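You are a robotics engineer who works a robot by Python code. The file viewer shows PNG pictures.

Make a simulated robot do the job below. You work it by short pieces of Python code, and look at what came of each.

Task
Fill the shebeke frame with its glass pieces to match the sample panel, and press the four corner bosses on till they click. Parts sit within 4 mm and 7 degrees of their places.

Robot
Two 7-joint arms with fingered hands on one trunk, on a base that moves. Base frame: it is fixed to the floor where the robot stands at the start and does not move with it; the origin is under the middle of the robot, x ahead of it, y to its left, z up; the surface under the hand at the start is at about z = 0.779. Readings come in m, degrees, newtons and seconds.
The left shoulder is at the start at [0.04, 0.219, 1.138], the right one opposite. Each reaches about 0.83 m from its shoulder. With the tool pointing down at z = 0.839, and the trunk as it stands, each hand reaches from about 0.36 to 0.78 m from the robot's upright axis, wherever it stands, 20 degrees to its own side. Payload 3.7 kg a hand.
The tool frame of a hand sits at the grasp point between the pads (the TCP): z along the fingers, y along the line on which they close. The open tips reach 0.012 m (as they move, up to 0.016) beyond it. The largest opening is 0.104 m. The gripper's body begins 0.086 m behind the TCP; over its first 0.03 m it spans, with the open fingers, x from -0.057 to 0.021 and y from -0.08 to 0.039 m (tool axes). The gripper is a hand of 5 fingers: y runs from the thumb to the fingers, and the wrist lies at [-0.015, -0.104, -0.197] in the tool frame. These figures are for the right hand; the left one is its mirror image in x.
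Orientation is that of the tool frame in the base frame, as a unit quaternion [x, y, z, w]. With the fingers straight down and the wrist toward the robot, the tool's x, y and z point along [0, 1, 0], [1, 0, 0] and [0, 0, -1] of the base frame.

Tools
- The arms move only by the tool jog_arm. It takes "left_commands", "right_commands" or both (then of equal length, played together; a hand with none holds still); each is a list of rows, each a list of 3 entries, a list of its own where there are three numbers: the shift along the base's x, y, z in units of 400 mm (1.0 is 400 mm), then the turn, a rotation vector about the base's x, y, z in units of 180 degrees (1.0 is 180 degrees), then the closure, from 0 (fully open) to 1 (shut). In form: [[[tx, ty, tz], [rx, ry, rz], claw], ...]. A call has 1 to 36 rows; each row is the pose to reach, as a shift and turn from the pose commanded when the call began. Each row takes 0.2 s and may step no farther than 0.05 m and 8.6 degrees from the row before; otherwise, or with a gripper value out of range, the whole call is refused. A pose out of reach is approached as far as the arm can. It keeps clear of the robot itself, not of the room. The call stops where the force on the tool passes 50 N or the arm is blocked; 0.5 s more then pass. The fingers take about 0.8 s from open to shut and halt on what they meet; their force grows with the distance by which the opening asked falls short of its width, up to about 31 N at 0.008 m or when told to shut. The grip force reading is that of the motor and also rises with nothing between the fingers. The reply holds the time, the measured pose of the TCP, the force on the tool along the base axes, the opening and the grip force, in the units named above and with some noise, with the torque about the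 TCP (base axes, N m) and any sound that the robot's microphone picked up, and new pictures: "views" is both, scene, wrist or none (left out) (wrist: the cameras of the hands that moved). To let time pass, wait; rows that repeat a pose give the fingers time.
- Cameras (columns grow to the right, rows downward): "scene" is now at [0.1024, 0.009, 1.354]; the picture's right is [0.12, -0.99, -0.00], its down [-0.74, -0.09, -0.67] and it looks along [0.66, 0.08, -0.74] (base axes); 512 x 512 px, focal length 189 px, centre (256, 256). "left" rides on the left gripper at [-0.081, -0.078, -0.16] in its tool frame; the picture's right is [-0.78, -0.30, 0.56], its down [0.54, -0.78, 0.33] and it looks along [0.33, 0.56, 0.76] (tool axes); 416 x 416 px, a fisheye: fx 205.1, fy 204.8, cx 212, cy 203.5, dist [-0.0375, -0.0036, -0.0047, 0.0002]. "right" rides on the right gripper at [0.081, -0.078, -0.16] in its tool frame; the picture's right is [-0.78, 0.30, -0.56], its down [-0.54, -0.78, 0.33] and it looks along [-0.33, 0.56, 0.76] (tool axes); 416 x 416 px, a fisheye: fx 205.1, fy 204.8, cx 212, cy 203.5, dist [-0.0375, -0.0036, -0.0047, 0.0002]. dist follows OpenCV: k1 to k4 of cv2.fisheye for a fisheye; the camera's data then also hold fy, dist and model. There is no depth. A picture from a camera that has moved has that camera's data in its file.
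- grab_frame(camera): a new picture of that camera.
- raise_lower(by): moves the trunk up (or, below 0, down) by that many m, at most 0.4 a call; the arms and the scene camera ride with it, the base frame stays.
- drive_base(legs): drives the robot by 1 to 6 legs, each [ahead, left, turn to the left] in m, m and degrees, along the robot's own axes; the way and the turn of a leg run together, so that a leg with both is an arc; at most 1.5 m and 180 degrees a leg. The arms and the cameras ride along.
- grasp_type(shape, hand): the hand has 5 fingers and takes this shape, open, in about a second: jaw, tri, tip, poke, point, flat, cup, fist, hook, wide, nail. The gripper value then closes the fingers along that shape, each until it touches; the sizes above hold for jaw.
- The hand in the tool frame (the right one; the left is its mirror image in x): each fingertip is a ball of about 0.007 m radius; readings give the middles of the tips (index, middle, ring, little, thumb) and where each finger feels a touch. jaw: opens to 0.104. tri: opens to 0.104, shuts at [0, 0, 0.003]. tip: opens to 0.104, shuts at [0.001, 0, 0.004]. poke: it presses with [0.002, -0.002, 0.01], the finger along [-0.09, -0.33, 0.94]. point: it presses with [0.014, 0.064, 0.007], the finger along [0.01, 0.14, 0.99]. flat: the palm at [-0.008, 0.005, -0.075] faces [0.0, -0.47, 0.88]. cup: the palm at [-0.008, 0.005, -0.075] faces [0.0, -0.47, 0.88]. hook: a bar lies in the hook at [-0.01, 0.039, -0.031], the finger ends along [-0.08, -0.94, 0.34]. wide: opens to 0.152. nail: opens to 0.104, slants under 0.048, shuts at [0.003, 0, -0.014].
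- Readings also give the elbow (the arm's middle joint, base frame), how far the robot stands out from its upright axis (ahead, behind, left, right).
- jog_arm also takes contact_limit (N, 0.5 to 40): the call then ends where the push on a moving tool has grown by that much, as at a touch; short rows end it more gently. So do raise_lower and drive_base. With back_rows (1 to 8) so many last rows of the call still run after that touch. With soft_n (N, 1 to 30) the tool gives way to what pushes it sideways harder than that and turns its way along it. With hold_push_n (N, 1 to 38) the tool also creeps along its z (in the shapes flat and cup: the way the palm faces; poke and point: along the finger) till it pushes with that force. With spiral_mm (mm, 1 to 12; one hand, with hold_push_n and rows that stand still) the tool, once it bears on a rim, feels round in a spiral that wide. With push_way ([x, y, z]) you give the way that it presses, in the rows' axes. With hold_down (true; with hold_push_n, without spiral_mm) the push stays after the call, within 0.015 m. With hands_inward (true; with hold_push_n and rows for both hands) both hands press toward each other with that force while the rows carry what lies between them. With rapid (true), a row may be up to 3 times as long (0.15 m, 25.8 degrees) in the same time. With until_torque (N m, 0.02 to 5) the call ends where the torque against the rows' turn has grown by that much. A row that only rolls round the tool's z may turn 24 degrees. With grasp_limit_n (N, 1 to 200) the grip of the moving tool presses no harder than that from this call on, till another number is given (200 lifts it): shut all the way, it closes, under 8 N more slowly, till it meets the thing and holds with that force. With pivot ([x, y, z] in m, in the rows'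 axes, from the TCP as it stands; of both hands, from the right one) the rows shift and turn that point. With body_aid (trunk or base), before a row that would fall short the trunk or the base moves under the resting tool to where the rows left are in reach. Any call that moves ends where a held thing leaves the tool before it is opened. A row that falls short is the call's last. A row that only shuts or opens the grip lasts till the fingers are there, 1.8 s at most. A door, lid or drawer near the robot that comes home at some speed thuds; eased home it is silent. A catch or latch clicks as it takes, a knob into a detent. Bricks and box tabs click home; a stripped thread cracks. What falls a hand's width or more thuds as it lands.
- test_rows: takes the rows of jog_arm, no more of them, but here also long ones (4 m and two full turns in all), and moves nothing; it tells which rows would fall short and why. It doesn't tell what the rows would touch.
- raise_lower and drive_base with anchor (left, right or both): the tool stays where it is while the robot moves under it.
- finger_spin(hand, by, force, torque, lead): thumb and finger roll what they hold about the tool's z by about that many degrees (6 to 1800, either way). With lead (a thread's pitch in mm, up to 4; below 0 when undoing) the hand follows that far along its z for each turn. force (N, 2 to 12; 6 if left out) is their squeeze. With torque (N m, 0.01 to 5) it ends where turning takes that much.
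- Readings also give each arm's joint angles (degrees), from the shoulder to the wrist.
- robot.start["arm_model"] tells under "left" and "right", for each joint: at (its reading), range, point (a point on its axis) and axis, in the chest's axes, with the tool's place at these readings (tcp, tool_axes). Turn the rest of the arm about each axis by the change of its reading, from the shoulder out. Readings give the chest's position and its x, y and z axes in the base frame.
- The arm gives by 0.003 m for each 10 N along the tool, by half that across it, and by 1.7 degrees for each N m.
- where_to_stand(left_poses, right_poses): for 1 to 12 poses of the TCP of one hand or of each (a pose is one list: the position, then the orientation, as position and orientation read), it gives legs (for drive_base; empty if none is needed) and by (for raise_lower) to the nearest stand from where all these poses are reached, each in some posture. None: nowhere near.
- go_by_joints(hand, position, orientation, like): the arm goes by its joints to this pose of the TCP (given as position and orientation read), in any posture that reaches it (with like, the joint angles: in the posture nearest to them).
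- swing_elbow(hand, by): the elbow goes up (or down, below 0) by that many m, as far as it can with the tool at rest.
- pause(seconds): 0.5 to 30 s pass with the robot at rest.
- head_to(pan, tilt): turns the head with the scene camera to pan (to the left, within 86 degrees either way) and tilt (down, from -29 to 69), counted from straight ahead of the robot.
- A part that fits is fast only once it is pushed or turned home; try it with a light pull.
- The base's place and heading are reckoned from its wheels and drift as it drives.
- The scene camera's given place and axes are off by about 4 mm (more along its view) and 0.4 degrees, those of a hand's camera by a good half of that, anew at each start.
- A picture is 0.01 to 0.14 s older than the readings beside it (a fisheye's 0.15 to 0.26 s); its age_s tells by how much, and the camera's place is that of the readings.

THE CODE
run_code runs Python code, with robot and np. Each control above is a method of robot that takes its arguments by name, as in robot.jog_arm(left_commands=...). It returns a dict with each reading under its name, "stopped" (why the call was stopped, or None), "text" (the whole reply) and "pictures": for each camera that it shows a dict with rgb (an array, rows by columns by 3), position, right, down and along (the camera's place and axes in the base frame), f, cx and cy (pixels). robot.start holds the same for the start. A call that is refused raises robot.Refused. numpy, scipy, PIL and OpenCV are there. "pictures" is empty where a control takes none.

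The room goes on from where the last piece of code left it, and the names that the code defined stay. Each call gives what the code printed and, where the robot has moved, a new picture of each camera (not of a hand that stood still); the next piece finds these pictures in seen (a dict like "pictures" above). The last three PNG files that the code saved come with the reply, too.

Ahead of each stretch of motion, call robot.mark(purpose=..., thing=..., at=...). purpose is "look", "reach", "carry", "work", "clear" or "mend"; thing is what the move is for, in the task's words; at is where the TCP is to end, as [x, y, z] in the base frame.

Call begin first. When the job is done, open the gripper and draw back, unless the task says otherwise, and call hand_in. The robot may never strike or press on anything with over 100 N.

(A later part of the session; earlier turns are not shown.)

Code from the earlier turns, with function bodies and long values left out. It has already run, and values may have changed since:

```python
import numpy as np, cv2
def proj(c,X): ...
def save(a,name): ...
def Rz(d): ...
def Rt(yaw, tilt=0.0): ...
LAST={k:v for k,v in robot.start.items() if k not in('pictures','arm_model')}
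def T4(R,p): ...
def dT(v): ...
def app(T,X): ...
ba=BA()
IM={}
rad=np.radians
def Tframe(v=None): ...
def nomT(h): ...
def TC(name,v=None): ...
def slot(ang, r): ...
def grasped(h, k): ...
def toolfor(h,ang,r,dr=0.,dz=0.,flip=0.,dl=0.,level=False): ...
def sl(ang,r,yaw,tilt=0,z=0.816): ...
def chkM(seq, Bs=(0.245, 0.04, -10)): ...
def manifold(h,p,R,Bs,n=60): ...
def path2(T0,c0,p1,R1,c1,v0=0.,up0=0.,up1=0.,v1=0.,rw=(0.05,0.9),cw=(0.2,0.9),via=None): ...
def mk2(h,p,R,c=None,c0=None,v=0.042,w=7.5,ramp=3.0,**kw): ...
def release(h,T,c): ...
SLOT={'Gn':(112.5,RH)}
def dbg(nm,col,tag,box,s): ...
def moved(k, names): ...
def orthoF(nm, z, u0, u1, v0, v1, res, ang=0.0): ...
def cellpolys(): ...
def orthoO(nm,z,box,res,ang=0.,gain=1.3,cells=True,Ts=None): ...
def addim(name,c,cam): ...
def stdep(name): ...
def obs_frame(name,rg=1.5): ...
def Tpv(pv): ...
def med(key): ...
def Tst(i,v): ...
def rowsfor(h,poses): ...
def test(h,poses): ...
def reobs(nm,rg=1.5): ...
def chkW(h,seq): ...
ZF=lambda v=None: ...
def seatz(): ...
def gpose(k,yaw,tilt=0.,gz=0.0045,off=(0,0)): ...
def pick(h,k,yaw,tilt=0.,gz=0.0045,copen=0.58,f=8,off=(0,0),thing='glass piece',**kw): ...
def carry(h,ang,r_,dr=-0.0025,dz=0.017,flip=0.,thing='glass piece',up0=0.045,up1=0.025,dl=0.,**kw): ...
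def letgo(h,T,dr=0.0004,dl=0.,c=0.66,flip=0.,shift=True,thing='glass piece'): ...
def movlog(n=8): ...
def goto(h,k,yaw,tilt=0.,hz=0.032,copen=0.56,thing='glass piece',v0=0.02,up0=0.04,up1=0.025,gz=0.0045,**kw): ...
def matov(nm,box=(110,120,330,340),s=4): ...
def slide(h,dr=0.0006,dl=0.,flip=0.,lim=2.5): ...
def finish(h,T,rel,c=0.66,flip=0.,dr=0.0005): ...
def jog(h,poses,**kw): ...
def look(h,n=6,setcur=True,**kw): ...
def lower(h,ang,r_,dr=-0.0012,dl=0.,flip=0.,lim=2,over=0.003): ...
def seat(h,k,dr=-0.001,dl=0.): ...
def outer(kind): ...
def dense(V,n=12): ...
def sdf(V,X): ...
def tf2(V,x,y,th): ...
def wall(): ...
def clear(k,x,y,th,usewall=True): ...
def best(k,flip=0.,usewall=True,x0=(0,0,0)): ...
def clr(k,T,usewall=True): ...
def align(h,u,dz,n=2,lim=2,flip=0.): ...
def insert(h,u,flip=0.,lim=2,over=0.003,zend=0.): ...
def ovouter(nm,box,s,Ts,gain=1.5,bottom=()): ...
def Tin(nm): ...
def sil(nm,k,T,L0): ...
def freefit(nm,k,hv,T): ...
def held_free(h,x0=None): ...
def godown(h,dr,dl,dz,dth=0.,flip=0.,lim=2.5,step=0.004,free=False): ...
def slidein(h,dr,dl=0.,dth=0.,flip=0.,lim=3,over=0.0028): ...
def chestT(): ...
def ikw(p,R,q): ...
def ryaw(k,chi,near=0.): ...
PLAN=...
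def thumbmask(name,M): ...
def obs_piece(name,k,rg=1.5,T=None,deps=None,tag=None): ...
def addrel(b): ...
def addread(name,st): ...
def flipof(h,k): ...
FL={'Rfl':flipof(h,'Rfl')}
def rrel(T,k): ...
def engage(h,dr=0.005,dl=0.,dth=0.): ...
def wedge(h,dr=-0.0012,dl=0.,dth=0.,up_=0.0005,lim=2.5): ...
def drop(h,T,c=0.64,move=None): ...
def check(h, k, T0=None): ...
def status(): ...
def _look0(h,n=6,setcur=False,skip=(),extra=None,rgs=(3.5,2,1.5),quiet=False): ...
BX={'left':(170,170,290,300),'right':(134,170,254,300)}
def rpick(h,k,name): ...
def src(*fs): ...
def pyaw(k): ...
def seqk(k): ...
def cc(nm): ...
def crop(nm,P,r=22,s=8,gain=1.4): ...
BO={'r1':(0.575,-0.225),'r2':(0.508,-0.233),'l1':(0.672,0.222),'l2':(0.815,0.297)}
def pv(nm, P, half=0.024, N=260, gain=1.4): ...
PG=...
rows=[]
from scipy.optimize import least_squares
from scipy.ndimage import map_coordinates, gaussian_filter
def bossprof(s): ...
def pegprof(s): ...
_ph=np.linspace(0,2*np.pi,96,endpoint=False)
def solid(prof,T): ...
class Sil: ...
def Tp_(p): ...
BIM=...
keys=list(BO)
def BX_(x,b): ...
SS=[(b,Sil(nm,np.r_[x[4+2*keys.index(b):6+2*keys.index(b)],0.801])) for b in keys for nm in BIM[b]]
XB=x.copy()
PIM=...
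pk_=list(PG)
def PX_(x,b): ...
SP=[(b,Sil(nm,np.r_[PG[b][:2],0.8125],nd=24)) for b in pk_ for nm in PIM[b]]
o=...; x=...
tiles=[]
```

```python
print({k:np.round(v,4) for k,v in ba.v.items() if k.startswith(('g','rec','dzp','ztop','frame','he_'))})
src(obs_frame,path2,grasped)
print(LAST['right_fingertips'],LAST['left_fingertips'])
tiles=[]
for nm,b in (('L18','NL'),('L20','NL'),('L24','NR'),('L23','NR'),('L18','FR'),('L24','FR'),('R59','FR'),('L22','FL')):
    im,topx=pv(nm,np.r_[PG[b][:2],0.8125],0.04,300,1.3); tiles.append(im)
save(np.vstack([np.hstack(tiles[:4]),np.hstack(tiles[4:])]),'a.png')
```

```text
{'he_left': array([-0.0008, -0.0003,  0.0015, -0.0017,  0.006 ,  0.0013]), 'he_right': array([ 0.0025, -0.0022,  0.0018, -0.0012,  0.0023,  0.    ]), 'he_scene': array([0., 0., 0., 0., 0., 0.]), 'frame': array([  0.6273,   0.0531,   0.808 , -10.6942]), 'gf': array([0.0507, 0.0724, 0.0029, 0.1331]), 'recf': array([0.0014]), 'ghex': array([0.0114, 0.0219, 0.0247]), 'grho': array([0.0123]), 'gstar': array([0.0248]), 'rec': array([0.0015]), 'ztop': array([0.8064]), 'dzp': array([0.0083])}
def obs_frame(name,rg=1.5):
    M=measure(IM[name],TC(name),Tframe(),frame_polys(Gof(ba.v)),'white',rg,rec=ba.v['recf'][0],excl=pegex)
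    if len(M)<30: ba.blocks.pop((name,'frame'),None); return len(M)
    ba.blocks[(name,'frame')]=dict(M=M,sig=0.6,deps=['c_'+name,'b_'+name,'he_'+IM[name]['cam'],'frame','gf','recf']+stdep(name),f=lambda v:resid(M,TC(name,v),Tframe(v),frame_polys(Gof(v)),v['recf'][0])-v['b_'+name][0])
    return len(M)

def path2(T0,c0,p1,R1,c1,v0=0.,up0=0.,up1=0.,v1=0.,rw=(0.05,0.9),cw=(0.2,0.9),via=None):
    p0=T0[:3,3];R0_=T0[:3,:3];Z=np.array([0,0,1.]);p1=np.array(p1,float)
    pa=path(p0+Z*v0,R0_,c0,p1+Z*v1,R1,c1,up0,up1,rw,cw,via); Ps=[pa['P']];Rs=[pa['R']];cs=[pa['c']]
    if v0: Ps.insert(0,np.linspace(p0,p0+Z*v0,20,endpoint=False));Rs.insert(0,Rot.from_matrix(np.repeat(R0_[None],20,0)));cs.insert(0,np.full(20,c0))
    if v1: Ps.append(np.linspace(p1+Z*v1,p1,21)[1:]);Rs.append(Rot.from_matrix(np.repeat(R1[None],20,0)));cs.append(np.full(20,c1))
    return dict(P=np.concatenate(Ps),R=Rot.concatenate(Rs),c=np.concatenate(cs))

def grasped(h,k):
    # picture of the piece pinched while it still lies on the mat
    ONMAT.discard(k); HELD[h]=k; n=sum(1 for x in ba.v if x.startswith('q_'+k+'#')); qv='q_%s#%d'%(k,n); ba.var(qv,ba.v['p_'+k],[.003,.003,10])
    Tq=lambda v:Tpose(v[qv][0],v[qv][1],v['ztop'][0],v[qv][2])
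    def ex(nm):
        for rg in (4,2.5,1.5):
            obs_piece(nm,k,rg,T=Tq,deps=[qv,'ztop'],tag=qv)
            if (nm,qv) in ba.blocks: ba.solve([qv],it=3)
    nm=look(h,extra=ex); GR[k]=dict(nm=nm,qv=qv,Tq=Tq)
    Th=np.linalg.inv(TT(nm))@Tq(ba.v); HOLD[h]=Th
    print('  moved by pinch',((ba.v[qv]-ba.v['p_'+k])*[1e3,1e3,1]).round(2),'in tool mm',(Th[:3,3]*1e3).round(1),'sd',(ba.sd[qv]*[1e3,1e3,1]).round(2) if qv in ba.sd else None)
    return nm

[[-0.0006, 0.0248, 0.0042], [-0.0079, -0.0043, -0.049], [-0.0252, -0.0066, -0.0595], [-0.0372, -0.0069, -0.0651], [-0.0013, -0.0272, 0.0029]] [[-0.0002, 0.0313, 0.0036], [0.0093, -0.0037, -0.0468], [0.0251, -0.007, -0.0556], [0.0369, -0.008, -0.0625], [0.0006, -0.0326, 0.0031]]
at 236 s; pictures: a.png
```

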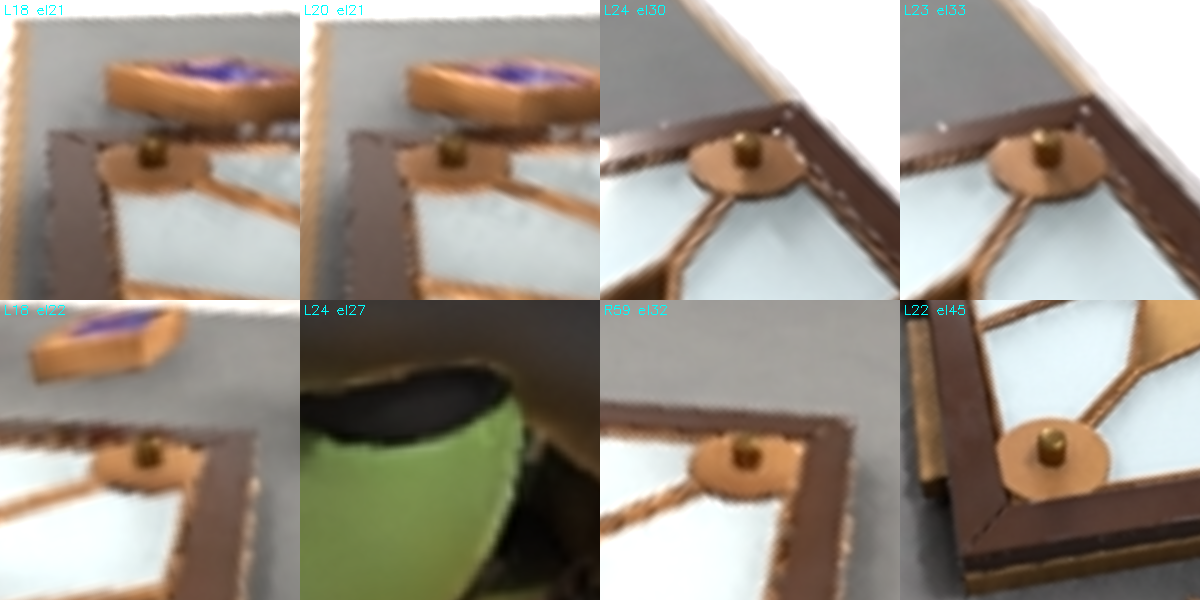

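```python
BOSS={b:XB[4+2*i:6+2*i].copy() for i,b in enumerate(keys)}; BS=XB[:3].copy(); ZB=float(XB[3]); ZPEG=0.8097; HPEG=0.0063
PEG={k:app(Tframe(),np.array([[sx*0.122,sy*0.122,0.]]))[0][:2] for k,(sx,sy) in {'NR':(-1,-1),'NL':(-1,1),'FL':(1,1),'FR':(1,-1)}.items()}
print(PEG)
BG=0.0135   # TCP over the boss's bottom in the grasp
def bfit(nm,T0,free=(0,1),rgs=(2.5,1.5,1.),kind='boss',mask=None,pri=0.003,draw=True):
    # fit the boss's outline; T0 is its pose (bottom centre); shifts along T0's axes in free
    S=Sil(nm,app(T0,np.array([[0,0,0.009]]))[0],nd=48); x=np.zeros(len(free)); pr=bossprof(BS)
    def TT_(x): d=np.zeros(6); d[list(free)]=x; return T0@dT(d)
    sig=np.array([pri if i<3 else rad(6) for i in free])
    for rg in rgs:
        S.measure(solid(pr,TT_(x)),rg,kind)
        if mask is not None: S.ok&=mask(S,TT_(x))
        o=least_squares(lambda x:np.r_[S.res(solid(pr,TT_(x))),0.2*x/sig],x,loss='cauchy',f_scale=0.25,x_scale=sig); x=o.x
    T=TT_(x); rs=S.res(solid(pr,T)); im,topx=pv(nm,S.P,0.03,420,1.5); X=solid(pr,T); H=cv2.convexHull(topx(X).astype(np.float32)); cv2.polylines(im,[np.round(H*16).astype(np.int32)],True,(0,255,255),1,cv2.LINE_AA,4)
    Su,U=S.sup(X); Um=U+(S.m-Su)[:,None]*S.n
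    for u,ok in zip(topx(S.P+Um[:,:1]*S.r+Um[:,1:]*S.d),S.ok):
        if ok: cv2.circle(im,(int(round(u[0])),int(round(u[1]))),2,(255,0,0),-1)
    print('  boss fit',T[:3,3].round(4),'shift',np.round([v*1e3 if i<3 else np.degrees(v) for v,i in zip(x,free)],2),'n',int(S.ok.sum()),'inl',int((abs(rs)<0.35).sum()),'med %.2f'%np.median(abs(rs)))
    return T,im
def bpose(b,yaw): R=Rt(yaw,0); return np.r_[BOSS[b],ZB+BG]-R@np.array([0,-0.001,0]),R
def bgoto(h,b,yaw,hz=0.026,copen=0.58,v0=0.02,up0=0.04,up1=0.025,**kw):
    p,R=bpose(b,yaw); ps=mk2(h,p+[0,0,hz],R,copen,v0=v0,up0=up0,up1=up1,**kw); tx=test(h,ps)
    if not tx.startswith('every'): print(tx); return None,None
    robot.mark(purpose='reach',thing='corner boss',at=[float(x) for x in p]); jog(h,ps)
    nm=look(h); T,im=bfit(nm,Tp_(np.r_[BOSS[b],ZB])); return nm,im
for y in (0,20,35):
    print(y,chkW('right',[(np.r_[BOSS['r1'],z],Rt(y,0)) for z in (0.86,0.804)]+[(np.r_[PEG['FR'],z],Rt(y,0)) for z in (0.86,0.82)]+[(np.r_[BOSS['r2'],z],Rt(y,0)) for z in (0.86,0.804)]+[(np.r_[PEG['NR'],z],Rt(y,0)) for z in (0.86,0.82)]))
nm,im=bgoto('right','r1',15)
if nm: save(im,'a.png')
```

```text
{'NR': array([ 0.48475367, -0.04412268]), 'NL': array([0.53003199, 0.19563944]), 'FL': array([0.76979411, 0.15036111]), 'FR': array([ 0.72451578, -0.08940101])}
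0 every row is in reach
20 every row is in reach
35 every row is in reach
t 238.6 stopped None {}
  right [0.5817, -0.2284, 0.83] yaw 14.9 z [ 0.004 -0.001 -1.   ] F [-0.8, 0.6, -0.2] open 0.0434 grip 0.1 q [80.6, 57.5, -99.9, 109.1, 53.9, -44.1, 42.4]
R65 tool [ 0.5801 -0.2284  0.8301] yaw 14.86 vs expected mm [ 1.   0.1 -0.2] deg [-0.03 -0.21 -0.14]
    {'frame': (718, 0.1), 's_Gl#4': (70, 0.06), 's_Gf#4': (70, 0.05), 's_Yf2#2': (53, 0.04), 's_Bf#3': (63, 0.17), 's_Br#2': (80, 0.07), 's_Rr#0': (74, 0.09)} read [-0.7  1.1  0.4]
  boss fit [ 0.5781 -0.2288  0.7908] shift [-0.06 -0.05] n 48 inl 41 med 0.14
at 239 s; pictures: scene, right, a.png
```

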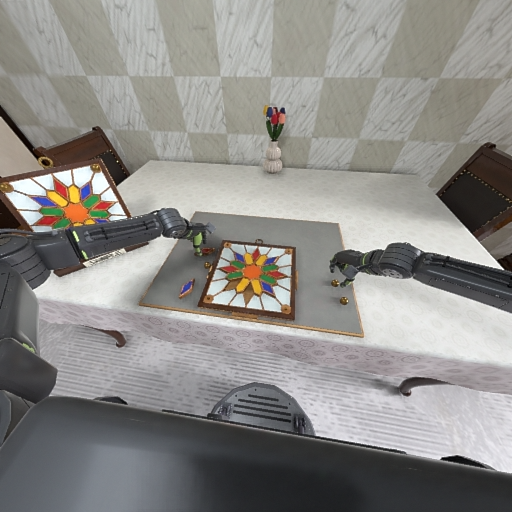

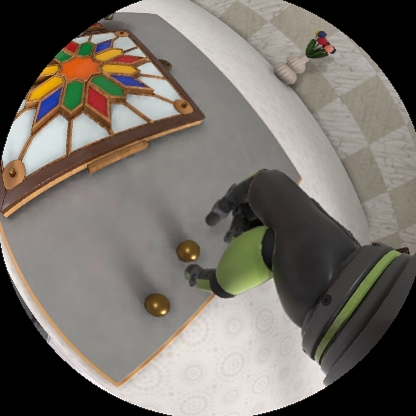

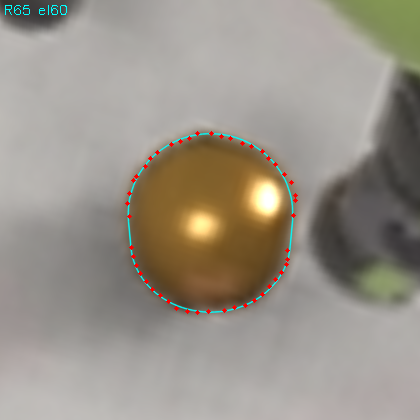

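```python
status()
for k in ('Rl','Bn'): print(k,clr(k,T4(Rz(slot(*SLOT[k])[1]),slot(*SLOT[k])[0])))
k='Rl'
ok,img=rpick('left',k,'red glass piece'); print(ok); save(img,'b.png')
if ok:
    nm,T=carry('left',*SLOT[k],dr=0.005,dz=0.020,flip=FL[k],thing='red glass piece')
    if nm: save(ovouter(nm,BX['left'],5,Tin(nm),1.3),'a.png')
```

```text
placed {'Gn': [1.0, 0.5, -0.47], 'Yl': [1.44, 0.13, 0.08], 'Gl': [0.97, -0.16, 0.93], 'Gf': [-0.09, -1.2, 0.66], 'Yf1': [-0.22, -0.27, 1.08], 'Yf2': [0.82, -0.56, 0.93], 'Yr': [0.03, 0.28, -0.13], 'Gr': [0.49, 0.22, -0.21], 'Rfl': [0.48, -0.2, -0.12], 'Bf': [-0.77, -0.16, 0.79], 'Bl': [-0.41, -0.06, -0.66], 'Rf': [-0.71, 0.26, -0.19], 'Br': [0.38, -0.48, 0.8], 'Rr': [0.21, 0.16, 1.17]} dzp [0.0083]
Rl {'Yl': 0.31, 'Yf2': -0.25, 'wall': 0.67}
Bn {'Gn': -0.16, 'Yl': 0.58, 'wall': 0.67}
L50 tool [0.7427 0.2435 0.8275] yaw -6.81 vs expected mm [ 0.  -0.3  0.1] deg [ 0.03  0.02 -0.  ]
    {'frame': (928, 0.11), 'Bn': (72, 0.1), 'Rl': (116, 0.17), 's_Yr#5': (101, 0.07), 's_Gr#4': (113, 0.06), 's_Rfl#2': (146, 0.09), 's_Rf#0': (103, 0.09)} read [0.3 0.5 0.8]
t 241.2 stopped None {}
  left [0.7462, 0.2395, 0.8083] yaw -6.8 z [ 0.001  0.001 -1.   ] F [0.4, -0.3, 0.6] open 0.0273 grip 9.9 q [77.1, 51.4, -96.4, 89.1, 49.2, -49.0, 58.5]
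  touch [[-0.0003, 0.0147, 0.004], None, None, None, [0.0005, -0.0168, 0.0026]]
L51 tool [0.7456 0.2387 0.8077] yaw -6.84 vs expected mm [-0.3 -0.9  0.9] deg [ 0.1   0.03 -0.07]
    {'frame': (942, 0.09), 's_Yr#5': (99, 0.08), 's_Gr#4': (109, 0.06), 's_Rfl#2': (162, 0.12), 's_Rf#0': (95, 0.13), 'q_Rl#0': (90, 0.13)} read [-0.8  1.7  0.8]
  moved by pinch [0.18 0.58 0.49] in tool mm [ 1.5 -0.7  1.3] sd [0.16 0.22 0.5 ]
True
t 245.6 stopped None {}
  left [0.5472, 0.0711, 0.8368] yaw 56.5 z [ 0.004  0.005 -1.   ] F [-0.7, 0.2, -0.1] open 0.0272 grip 9.8 q [90.5, 12.4, -111.3, 105.3, 72.1, -104.6, 160.5]
L52 tool [0.5438 0.0697 0.8374] yaw 56.42 vs expected mm [-0.5  0.8 -0.2] deg [ 0.1  -0.17  0.17]
    {'frame': (1217, 0.1), 's_Gn#6': (90, 0.12), 's_Gl#4': (126, 0.14), 's_Gf#4': (137, 0.09), 's_Yf1#6': (107, 0.07), 's_Yf2#2': (131, 0.15), 's_Yr#5': (89, 0.08), 's_Gr#4': (82, 0.15), 's_Rfl#2': (76, 0.11), 's_Bf#3': (108, 0.15), 's_Bl#2': (74, 0.15), 's_Rf#0': (88, 0.08), 's_Br#2': (136, 0.12), 's_Rr#0': (135, 0.06), 'h_Rl#52': (84, 0.12)} read [-0.1 -2.1 -0. ]
  slip mm [-0.3  -0.1  -0.02] deg [-1.09  0.45 -0.28] sd [0.88 1.16 0.99] piece z axis [0.008 0.016 1.   ]
REL (out,left,up,deg) [  5.94  -0.63  19.79 179.87]
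at 246 s; pictures: scene, left, b.png, a.png
```

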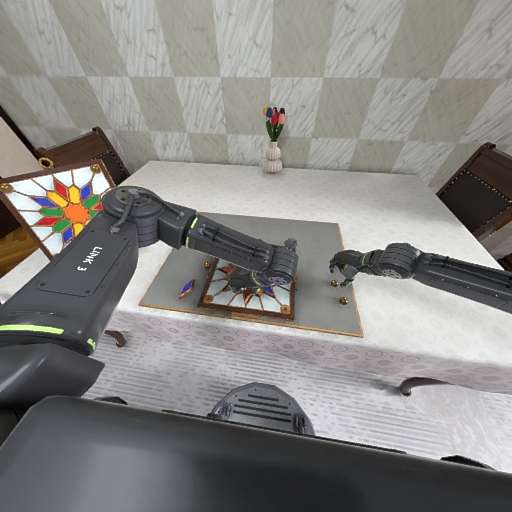

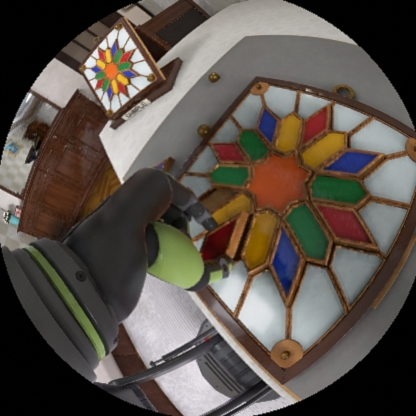

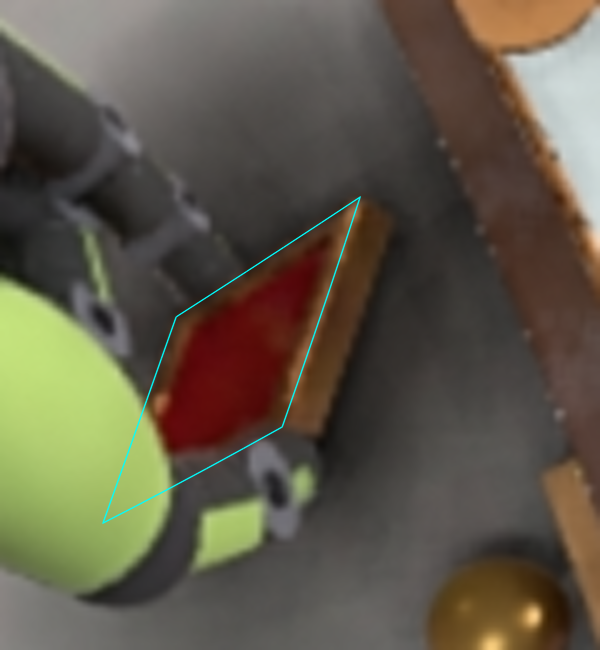

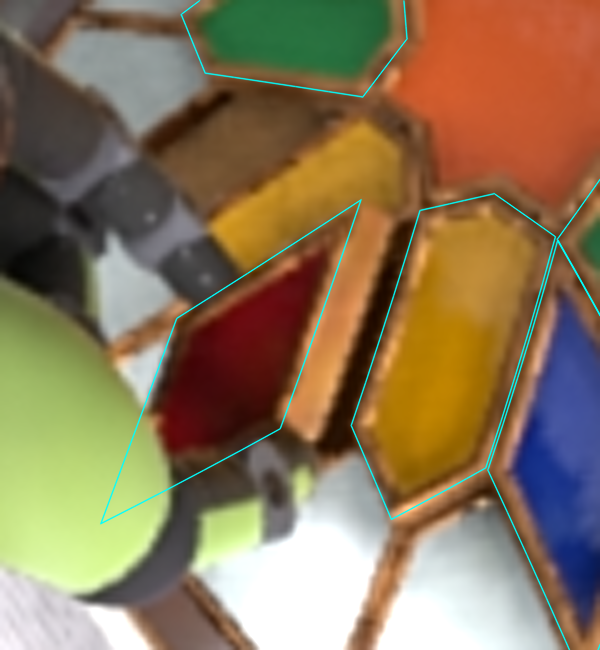

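```python
p,R=toolfor('left',*SLOT['Rl'],dr=-0.002,flip=FL['Rl']); p[2]=0.826
tx=test('left',[(p,R,1.0)]); print(tx)
if tx.startswith('every'):
    nm,T,rel=engage('left')
    if 7<rel[2]<13.5 and abs(rel[1])<2.5:
        nm,T,rel=wedge('left')
    save(ovouter(nm,BX['left'],5,Tin(nm),1.3),'a.png')
```

```text
every row is in reach
t 247.2 stopped stopped in row 6 (left hand): the force on the tool changed by as much as w {}
  left [0.5462, 0.0692, 0.829] yaw 56.5 z [ 0.004  0.005 -1.   ] F [1.9, -0.2, 0.8] open 0.0272 grip 10.0 q [89.6, 12.0, -111.8, 104.5, 71.2, -104.2, 160.5]
   Yl shifted by [ 0.34  0.25 -0.61] n 65
L53 tool [0.5449 0.0692 0.8286] yaw 56.43 vs expected mm [0.3 0.3 1.1] deg [ 0.14 -0.11 -0.12]
    {'frame': (1152, 0.1), 's_Gn#6': (92, 0.12), 's_Yl#3': (65, 0.08), 's_Gl#4': (132, 0.14), 's_Gf#4': (144, 0.07), 's_Yf1#6': (110, 0.07), 's_Yf2#2': (135, 0.11), 's_Yr#5': (90, 0.1), 's_Gr#4': (83, 0.17), 's_Rfl#2': (76, 0.12), 's_Bf#3': (113, 0.14), 's_Bl#2': (75, 0.14), 's_Rf#0': (90, 0.11), 's_Br#2': (142, 0.1), 's_Rr#0': (144, 0.09), 'h_Rl#53': (86, 0.12)} read [-1.1  0.3  0.9]
  slip mm [-0.26 -0.06 -0.02] deg [-1.47  0.47 -0.43] sd [0.85 1.15 0.98] piece z axis [0.009 0.021 1.   ]
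REL [ 4.7  -0.46 11.01 -0.31] {'Yl': 2.13, 'Yf2': 1.6, 'wall': -3.03} tool over tops 12.4 [[-0.0001, 0.0147, 0.0047], None, None, None, [-0.0002, -0.0167, 0.0027]]
t 248.7 stopped None {}
  left [0.5536, 0.0682, 0.8284] yaw 57.0 z [ 0.     0.008 -1.   ] F [-0.9, 1.1, 0.6] open 0.027 grip 10.0 q [89.5, 11.9, -111.6, 103.0, 71.3, -104.0, 159.6]
   Gn shifted by [0.21 0.44 0.73] n 92
L54 tool [0.5501 0.069  0.8286] yaw 56.93 vs expected mm [-0.5  1.3 -0.5] deg [0.07 0.07 0.19]
    {'frame': (1215, 0.11), 's_Gn#7': (92, 0.1), 's_Gl#4': (136, 0.12), 's_Gf#4': (144, 0.08), 's_Yf1#6': (115, 0.25), 's_Yf2#2': (135, 0.12), 's_Yr#5': (95, 0.12), 's_Gr#4': (84, 0.16), 's_Rfl#2': (76, 0.1), 's_Bf#3': (116, 0.14), 's_Bl#2': (77, 0.13), 's_Rf#0': (93, 0.15), 's_Br#2': (139, 0.08), 's_Rr#0': (143, 0.06), 'h_Rl#54': (84, 0.14)} read [ 1.1 -0.3  0.3]
  slip mm [-0.42 -0.12 -0.01] deg [-0.86  0.84 -0.24] sd [0.86 1.16 0.98] piece z axis [0.015 0.009 1.   ]
REL [-0.24 -1.12 11.06  0.36] {'Yl': -0.66, 'Yf2': 0.71, 'wall': -0.31} tool over tops 12.5 [[0.0001, 0.0148, 0.0045], None, None, None, [0.0003, -0.017, 0.0026]]
at 249 s; pictures: scene, left, a.png
```

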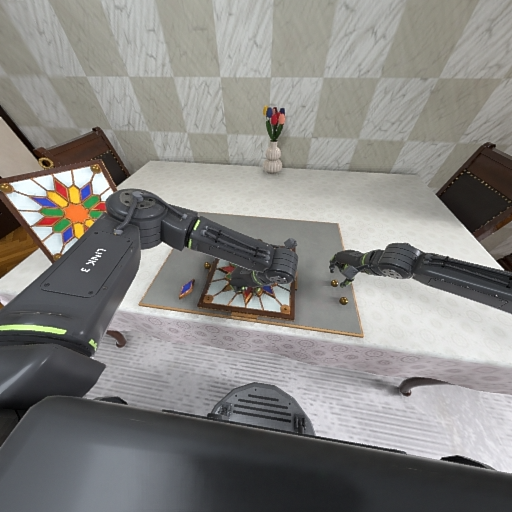

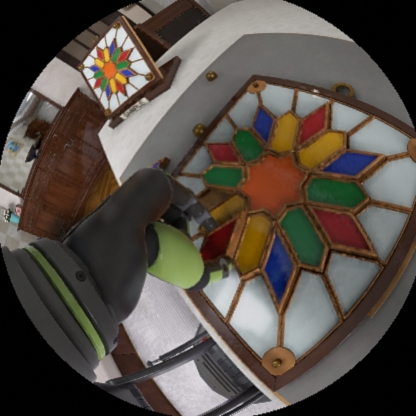

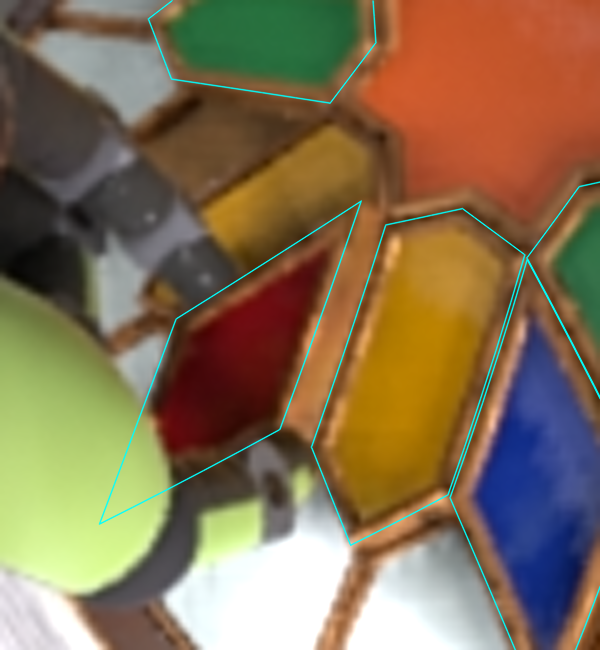

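```python
nm,T,rel=wedge('left',dr=-0.0009,dl=0.0003,up_=0.0004)
save(ovouter(nm,BX['left'],5,Tin(nm),1.5),'a.png')
```

```text
t 249.3 stopped None {}
  left [0.5544, 0.0687, 0.83] yaw 56.5 z [ 0.     0.008 -1.   ] F [-0.3, 1.4, -0.2] open 0.027 grip 9.7 q [89.7, 11.8, -111.6, 103.0, 71.2, -104.0, 159.2]
   Gf shifted by [ 0.05 -0.52 -0.38] n 144
   Yf1 shifted by [ 0.98 -0.4  -0.59] n 113
   Yf2 shifted by [ 0.33 -0.4  -0.76] n 134
   Yr shifted by [ 0.63 -0.06  0.59] n 93
   Rf shifted by [ 0.48 -0.35  0.1 ] n 92
   Br shifted by [-0.   -0.36 -0.52] n 138
L55 tool [0.5503 0.0682 0.8293] yaw 56.56 vs expected mm [-0.2  0.8  0.1] deg [ 0.14  0.04 -0.01]
    {'frame': (1161, 0.1), 's_Gn#7': (91, 0.09), 's_Gl#4': (135, 0.1), 's_Gf#5': (144, 0.07), 's_Yf1#7': (113, 0.09), 's_Yf2#3': (134, 0.14), 's_Yr#6': (93, 0.08), 's_Gr#4': (84, 0.1), 's_Rfl#2': (76, 0.11), 's_Bf#3': (117, 0.13), 's_Bl#2': (76, 0.16), 's_Rf#1': (92, 0.08), 's_Br#3': (138, 0.07), 's_Rr#0': (142, 0.05), 'h_Rl#55': (86, 0.1)} read [ 0.9 -1.7  1.3]
  slip mm [-0.28 -0.06 -0.01] deg [-0.46  0.92 -0.26] sd [0.82 1.13 0.96] piece z axis [ 0.015 -0.001  1.   ]
REL [-0.72 -0.48 11.71 -0.05] {'Yl': -0.17, 'Yf2': 0.41, 'wall': 0.47} tool over tops 13.0 [[0.0003, 0.0157, 0.0037], None, None, None, [-0.0004, -0.017, 0.0036]]
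at 249 s; pictures: scene, a.png
```

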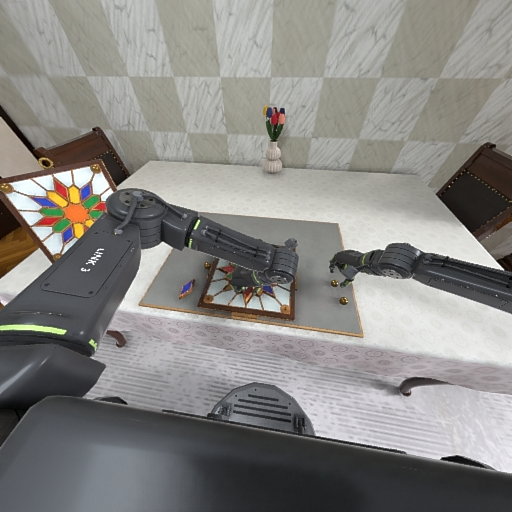

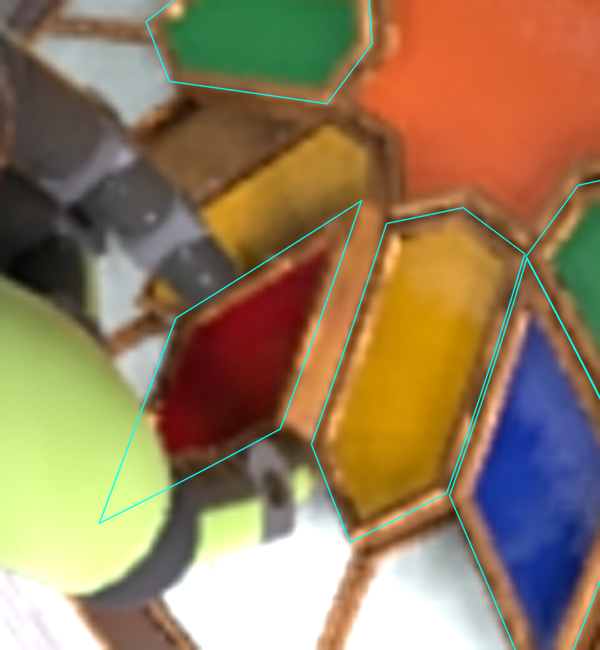

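```python
nm,Tf=drop('left',T)
save(ovouter(nm,BX['left'],5,Tin(nm),1.5),'a.png')
```

```text
t 250.6 stopped None {}
  left [0.5545, 0.0683, 0.8301] yaw 56.5 z [ 0.002  0.006 -1.   ] F [-0.9, -0.6, 0.0] open 0.0359 grip 0.1 q [89.7, 11.8, -111.6, 103.0, 71.2, -104.0, 159.2]
{}
   Yl shifted by [ 1.38 -0.06  0.94] n 96
   Gf shifted by [ 0.08 -0.44 -0.4 ] n 144
   Yf2 shifted by [ 0.28 -0.36  0.23] n 134
   Br shifted by [ 0.04 -0.29 -0.33] n 140
  free fit Rl [-0.1   0.63  0.3   0.21] z axis [0.007 0.039 0.999] sd z 2.5 n 79 0.1
L56 tool [0.5513 0.0672 0.8294] yaw 56.46 vs expected mm [ 0.9 -0.8  0.2] deg [ 0.03 -0.03 -0.1 ]
    {'frame': (1223, 0.11), 's_Gn#7': (91, 0.13), 's_Yl#4': (96, 0.12), 's_Gl#4': (135, 0.13), 's_Gf#6': (144, 0.06), 's_Yf1#7': (114, 0.12), 's_Yf2#4': (134, 0.13), 's_Yr#6': (93, 0.08), 's_Gr#4': (84, 0.17), 's_Rfl#2': (76, 0.13), 's_Bf#3': (114, 0.1), 's_Bl#2': (77, 0.17), 's_Rf#1': (93, 0.09), 's_Br#4': (140, 0.1), 's_Rr#0': (144, 0.07), 's_Rl#0': (81, 0.16)} read [-0.1 -1.7  1.2]
  seated fit [0.24 0.56 0.   0.73] 81 0.16
at 251 s; pictures: scene, left, a.png
```

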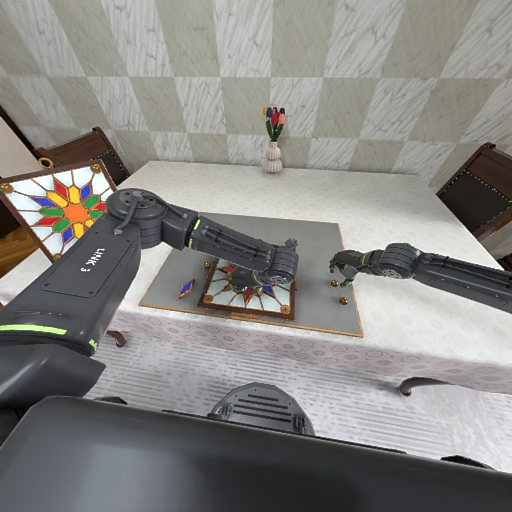

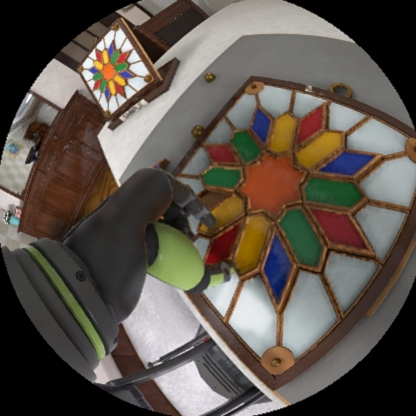

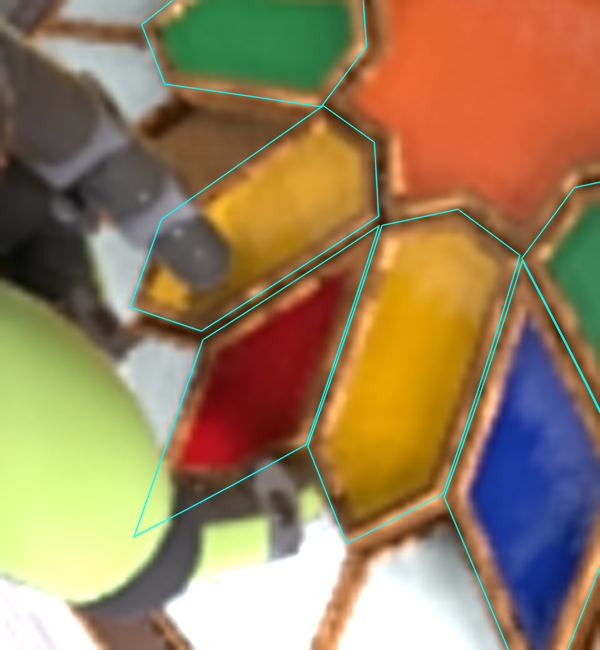

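```python
k='Bn'
nm=goto('left',k,ryaw(k,PLAN[k][1]),0,hz=0.022,copen=0.54,gz=0.0031,thing='blue glass piece')
if nm:
    ok,img=rpick('left',k,'blue glass piece'); print(ok); save(img,'b.png')
```

```text
t 253.7 stopped None {}
  left [0.5824, 0.2761, 0.8295] yaw 41.7 z [-0.002  0.001 -1.   ] F [-0.8, -0.7, 0.8] open 0.046 grip 0.2 q [99.2, 53.1, -125.8, 125.0, 47.7, -87.3, 132.3]
   Rfl shifted by [-0.19  0.08  0.02] n 124
L57 tool [0.5792 0.2766 0.8299] yaw 41.88 vs expected mm [0.5 1.  1. ] deg [ 0.12  0.11 -0.08]
    {'frame': (748, 0.09), 's_Gn#7': (96, 0.09), 's_Gr#4': (74, 0.07), 's_Rfl#3': (124, 0.04), 'Bn': (111, 0.12)} read [ 0.8 -0.7  0.1]
   Bn [  0.5779   0.2749 -25.544 ] piece in tool mm [-0.2 -1.3 22.7]
L58 tool [0.5792 0.2766 0.8299] yaw 41.88 vs expected mm [0.4 0.7 0.7] deg [ 0.06  0.05 -0.04]
    {'frame': (744, 0.09), 'Bn': (111, 0.13), 's_Gn#7': (96, 0.08), 's_Gr#4': (74, 0.07), 's_Rfl#3': (125, 0.05)} read [ 0.8 -0.7  0.1]
t 256.1 stopped None {}
  left [0.581, 0.2749, 0.8069] yaw 41.7 z [-0.002  0.001 -1.   ] F [0.4, 0.1, -0.1] open 0.0276 grip 10.5 q [93.2, 52.9, -123.3, 123.3, 44.0, -87.5, 132.8]
  touch [[-0.0003, 0.0141, 0.004], None, None, None, [-0.0001, -0.0185, 0.0027]]
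L59 tool [0.5791 0.2743 0.8066] yaw 41.83 vs expected mm [ 0.4 -1.3 -0.3] deg [ 0.1   0.08 -0.12]
    {'frame': (752, 0.12), 's_Gn#7': (91, 0.08), 's_Gr#4': (68, 0.08), 's_Rfl#3': (135, 0.05), 'q_Bn#0': (85, 0.14)} read [-0.8 -0.4  0.8]
  moved by pinch [-0.66 -0.57 -0.11] in tool mm [ 1.2 -1.3  0.1] sd [0.27 0.19 0.54]
True
at 256 s; pictures: scene, left, b.png
```

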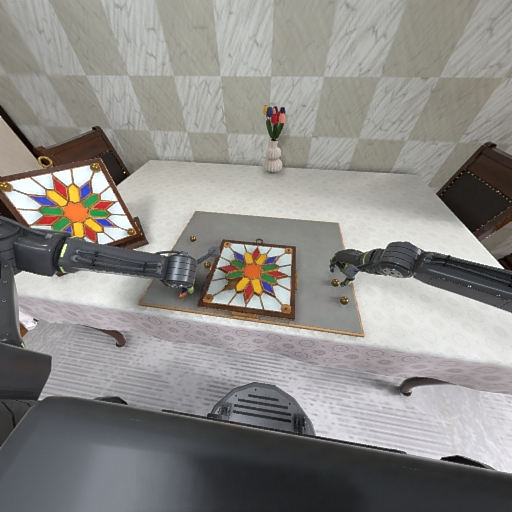

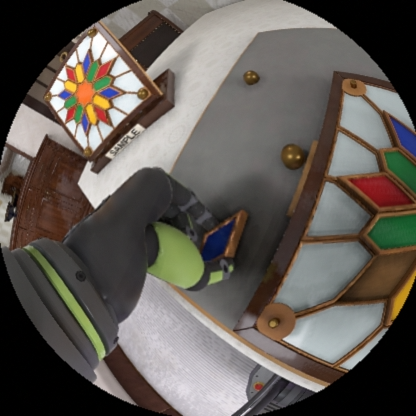

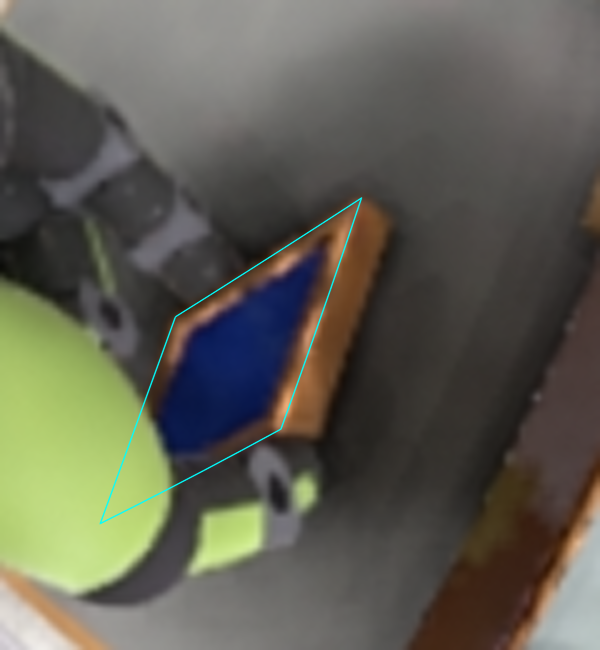

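```python
k='Bn'
nm,T=carry('left',*SLOT[k],dr=0.005,dz=0.020,flip=FL[k],thing='blue glass piece')
if nm: save(ovouter(nm,BX['left'],5,Tin(nm),1.4),'a.png')
status(); print(k,clr(k,T4(Rz(slot(*SLOT[k])[1]),slot(*SLOT[k])[0])))
```

```text
t 258.7 stopped None {}
  left [0.5821, 0.123, 0.8388] yaw 11.9 z [ 0.003  0.003 -1.   ] F [0.6, -0.5, -0.3] open 0.027 grip 10.2 q [93.6, 34.6, -117.6, 122.1, 43.6, -83.2, 120.0]
   Rfl shifted by [ 0.22 -0.36  0.14] n 67
L60 tool [0.5793 0.1222 0.8373] yaw 11.85 vs expected mm [-0.9 -1.3  0.9] deg [-0.1  -0.03  0.05]
    {'frame': (1350, 0.1), 's_Gn#7': (53, 0.13), 's_Yl#4': (129, 0.1), 's_Gl#4': (107, 0.07), 's_Gf#6': (127, 0.08), 's_Yf1#7': (89, 0.12), 's_Yf2#4': (137, 0.1), 's_Yr#6': (81, 0.08), 's_Gr#4': (89, 0.12), 's_Rfl#4': (67, 0.08), 's_Bf#3': (85, 0.11), 's_Bl#2': (73, 0.15), 's_Rf#1': (76, 0.08), 's_Rr#0': (110, 0.08), 's_Rl#0': (138, 0.09), 'h_Bn#60': (88, 0.1)} read [-1.1 -0.7  2. ]
  slip mm [ 0.5   0.18 -0.  ] deg [-0.21  0.67  0.72] sd [0.83 1.1  0.99] piece z axis [ 0.009 -0.005  1.   ]
REL (out,left,up,deg) [   3.93    1.28   20.93 -179.22]
placed {'Gn': [1.31, 0.27, 0.2], 'Yl': [0.25, -0.88, 0.45], 'Gl': [1.13, -0.32, 0.76], 'Gf': [0.77, -0.56, 0.0], 'Yf1': [1.07, -0.07, 0.42], 'Yf2': [0.31, 0.23, 0.11], 'Yr': [0.75, 0.19, 0.25], 'Gr': [0.7, 0.28, 0.02], 'Rfl': [0.34, -0.36, -0.02], 'Bf': [-0.55, -0.18, 0.76], 'Bl': [-0.41, -0.04, -0.49], 'Rf': [-0.08, 0.03, 0.16], 'Br': [0.85, 0.08, -0.01], 'Rr': [0.18, 0.12, 0.93], 'Rl': [-0.11, 0.43, 0.17]} dzp [0.0083]
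Bn {'Gn': 0.13, 'Yl': -0.52, 'wall': 0.67}
at 259 s; pictures: scene, left, a.png
```

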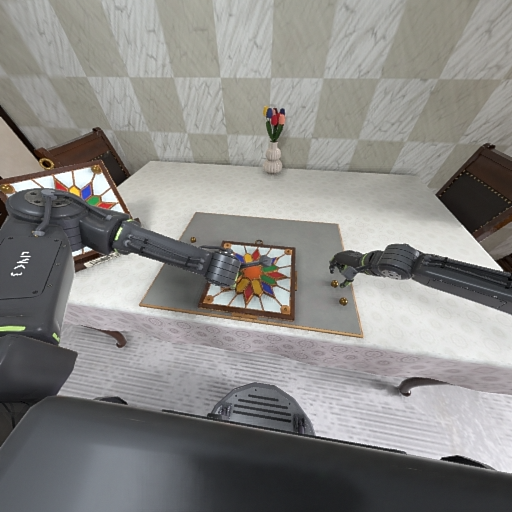

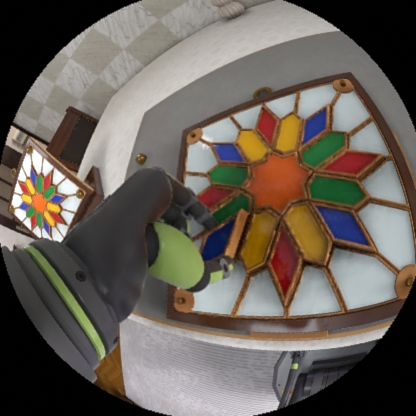

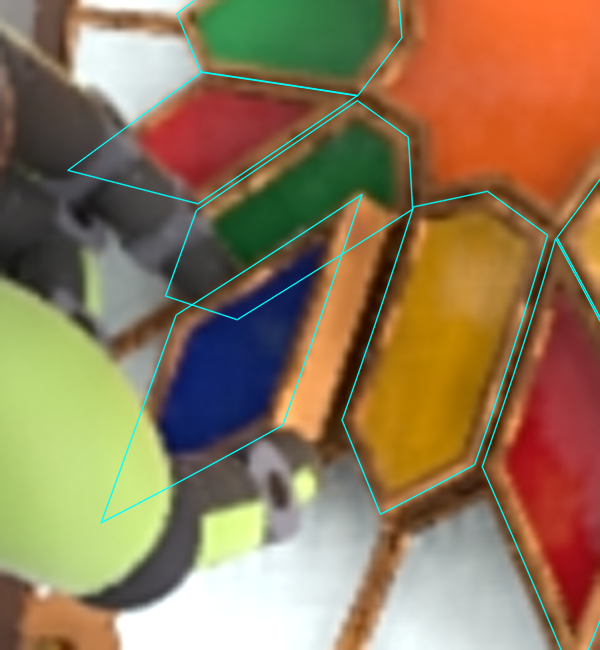

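```python
nm,T,rel=engage('left',dl=-0.0002)
if 7<rel[2]<13.5 and abs(rel[1])<2.5:
    nm,T,rel=wedge('left',dr=-0.0014)
save(ovouter(nm,BX['left'],5,Tin(nm),1.4),'a.png')
```

```text
t 260.4 stopped stopped in row 6 (left hand): the force on the tool changed by as much as w {}
  left [0.5815, 0.1228, 0.8289] yaw 11.4 z [ 0.003  0.    -1.   ] F [-0.5, 0.4, 1.0] open 0.0271 grip 10.6 q [92.5, 34.6, -118.1, 121.6, 42.1, -82.5, 119.8]
L61 tool [0.5794 0.123  0.8287] yaw 11.36 vs expected mm [-0.6 -0.9  2.1] deg [-0.03 -0.01  0.29]
    {'frame': (1345, 0.11), 's_Gn#7': (73, 0.16), 's_Yl#4': (134, 0.1), 's_Gl#4': (110, 0.1), 's_Gf#6': (131, 0.07), 's_Yf1#7': (89, 0.12), 's_Yf2#4': (144, 0.09), 's_Yr#6': (83, 0.08), 's_Gr#4': (92, 0.14), 's_Rfl#4': (63, 0.08), 's_Bf#3': (88, 0.1), 's_Bl#2': (68, 0.13), 's_Rf#1': (76, 0.08), 's_Rr#0': (113, 0.07), 's_Rl#0': (142, 0.12), 'h_Bn#61': (86, 0.11)} read [-0.2  0.2  0.7]
  slip mm [0.34 0.05 0.01] deg [-0.12  0.57  1.1 ] sd [0.83 1.1  0.99] piece z axis [ 0.007 -0.005  1.   ]
REL [ 4.71  0.92 12.37  0.76] {'Gn': 2.45, 'Yl': 0.69, 'wall': -3.31} tool over tops 12.5 [[-0.0002, 0.0154, 0.0057], None, None, None, [0.0003, -0.0171, 0.0033]]
t 261.6 stopped None {}
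  left [0.5848, 0.1196, 0.8293] yaw 10.6 z [ 0.002 -0.007 -1.   ] F [0.3, 1.2, 0.6] open 0.0271 grip 10.0 q [92.4, 34.6, -117.8, 120.9, 42.0, -81.4, 118.9]
   Yl shifted by [-0.37 -1.08 -0.69] n 134
L62 tool [0.5811 0.1205 0.8288] yaw 10.56 vs expected mm [-2.5  2.1 -0.4] deg [-0.42  0.09 -0.04]
    {'frame': (1343, 0.11), 's_Gn#7': (49, 0.1), 's_Yl#5': (134, 0.08), 's_Gl#4': (110, 0.06), 's_Gf#6': (132, 0.09), 's_Yf1#7': (90, 0.12), 's_Yf2#4': (142, 0.1), 's_Yr#6': (83, 0.08), 's_Gr#4': (92, 0.14), 's_Rfl#4': (57, 0.07), 's_Bf#3': (88, 0.08), 's_Bl#2': (75, 0.19), 's_Rf#1': (77, 0.1), 's_Rr#0': (113, 0.08), 's_Rl#0': (141, 0.12), 'h_Bn#62': (87, 0.12)} read [ 0.8 -1.3  1. ]
  slip mm [0.36 0.11 0.01] deg [-0.04  0.53  0.97] sd [0.83 1.1  1.  ] piece z axis [0.007 0.002 1.   ]
REL [ 1.7   0.83 12.47 -0.09] {'Gn': 1.54, 'Yl': 0.46, 'wall': -0.76} tool over tops 12.7 [[-0.0017, 0.0149, 0.005], None, None, None, [-0.0001, -0.0175, 0.0031]]
at 262 s; pictures: scene, left, a.png
```

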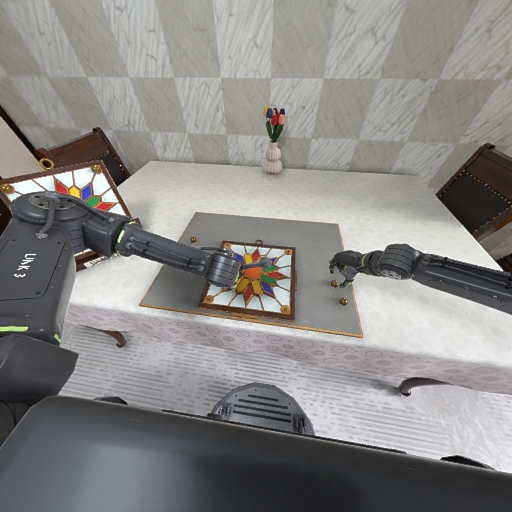

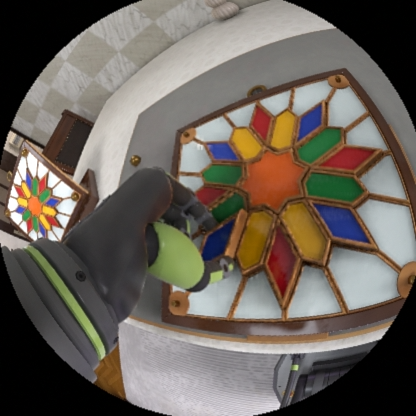

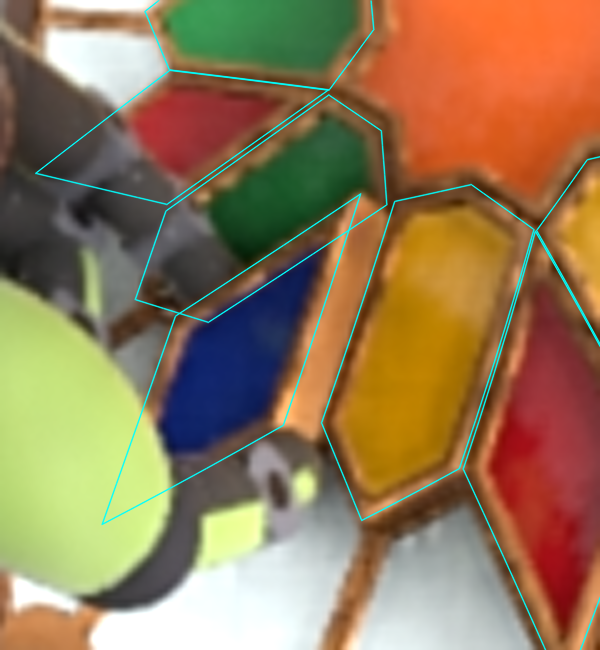

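```python
nm,T,rel=wedge('left',dr=-0.0008,dl=0.0,up_=0.0004)
save(ovouter(nm,BX['left'],5,Tin(nm),1.4),'a.png')
```

```text
t 262.3 stopped None {}
  left [0.5874, 0.1187, 0.8296] yaw 10.5 z [-0.001 -0.007 -1.   ] F [-0.1, 1.1, 0.7] open 0.0271 grip 9.9 q [92.5, 34.5, -117.7, 120.6, 42.3, -81.3, 118.6]
L63 tool [0.5831 0.1188 0.8291] yaw 10.53 vs expected mm [-0.  -0.1 -0.2] deg [-0.13  0.11 -0.12]
    {'frame': (1377, 0.1), 's_Yl#5': (134, 0.13), 's_Gl#4': (111, 0.09), 's_Gf#6': (132, 0.06), 's_Yf1#7': (90, 0.1), 's_Yf2#4': (144, 0.1), 's_Yr#6': (84, 0.06), 's_Gr#4': (92, 0.13), 's_Rfl#4': (54, 0.07), 's_Bf#3': (88, 0.15), 's_Bl#2': (66, 0.11), 's_Rf#1': (78, 0.1), 's_Br#4': (139, 0.12), 's_Rr#0': (115, 0.07), 's_Rl#0': (144, 0.13), 'h_Bn#63': (91, 0.13)} read [ 0.2 -1.9  1. ]
  slip mm [ 0.25  0.1  -0.  ] deg [-0.33  0.78  0.99] sd [0.79 1.09 0.97] piece z axis [0.015 0.001 1.   ]
REL [-0.79  0.08 12.76 -0.03] {'Gn': -0.1, 'Yl': 0.29, 'wall': 0.9} tool over tops 12.9 [[-0.0002, 0.0142, 0.0045], None, None, None, [-0.0005, -0.017, 0.0024]]
at 262 s; pictures: scene, a.png
```

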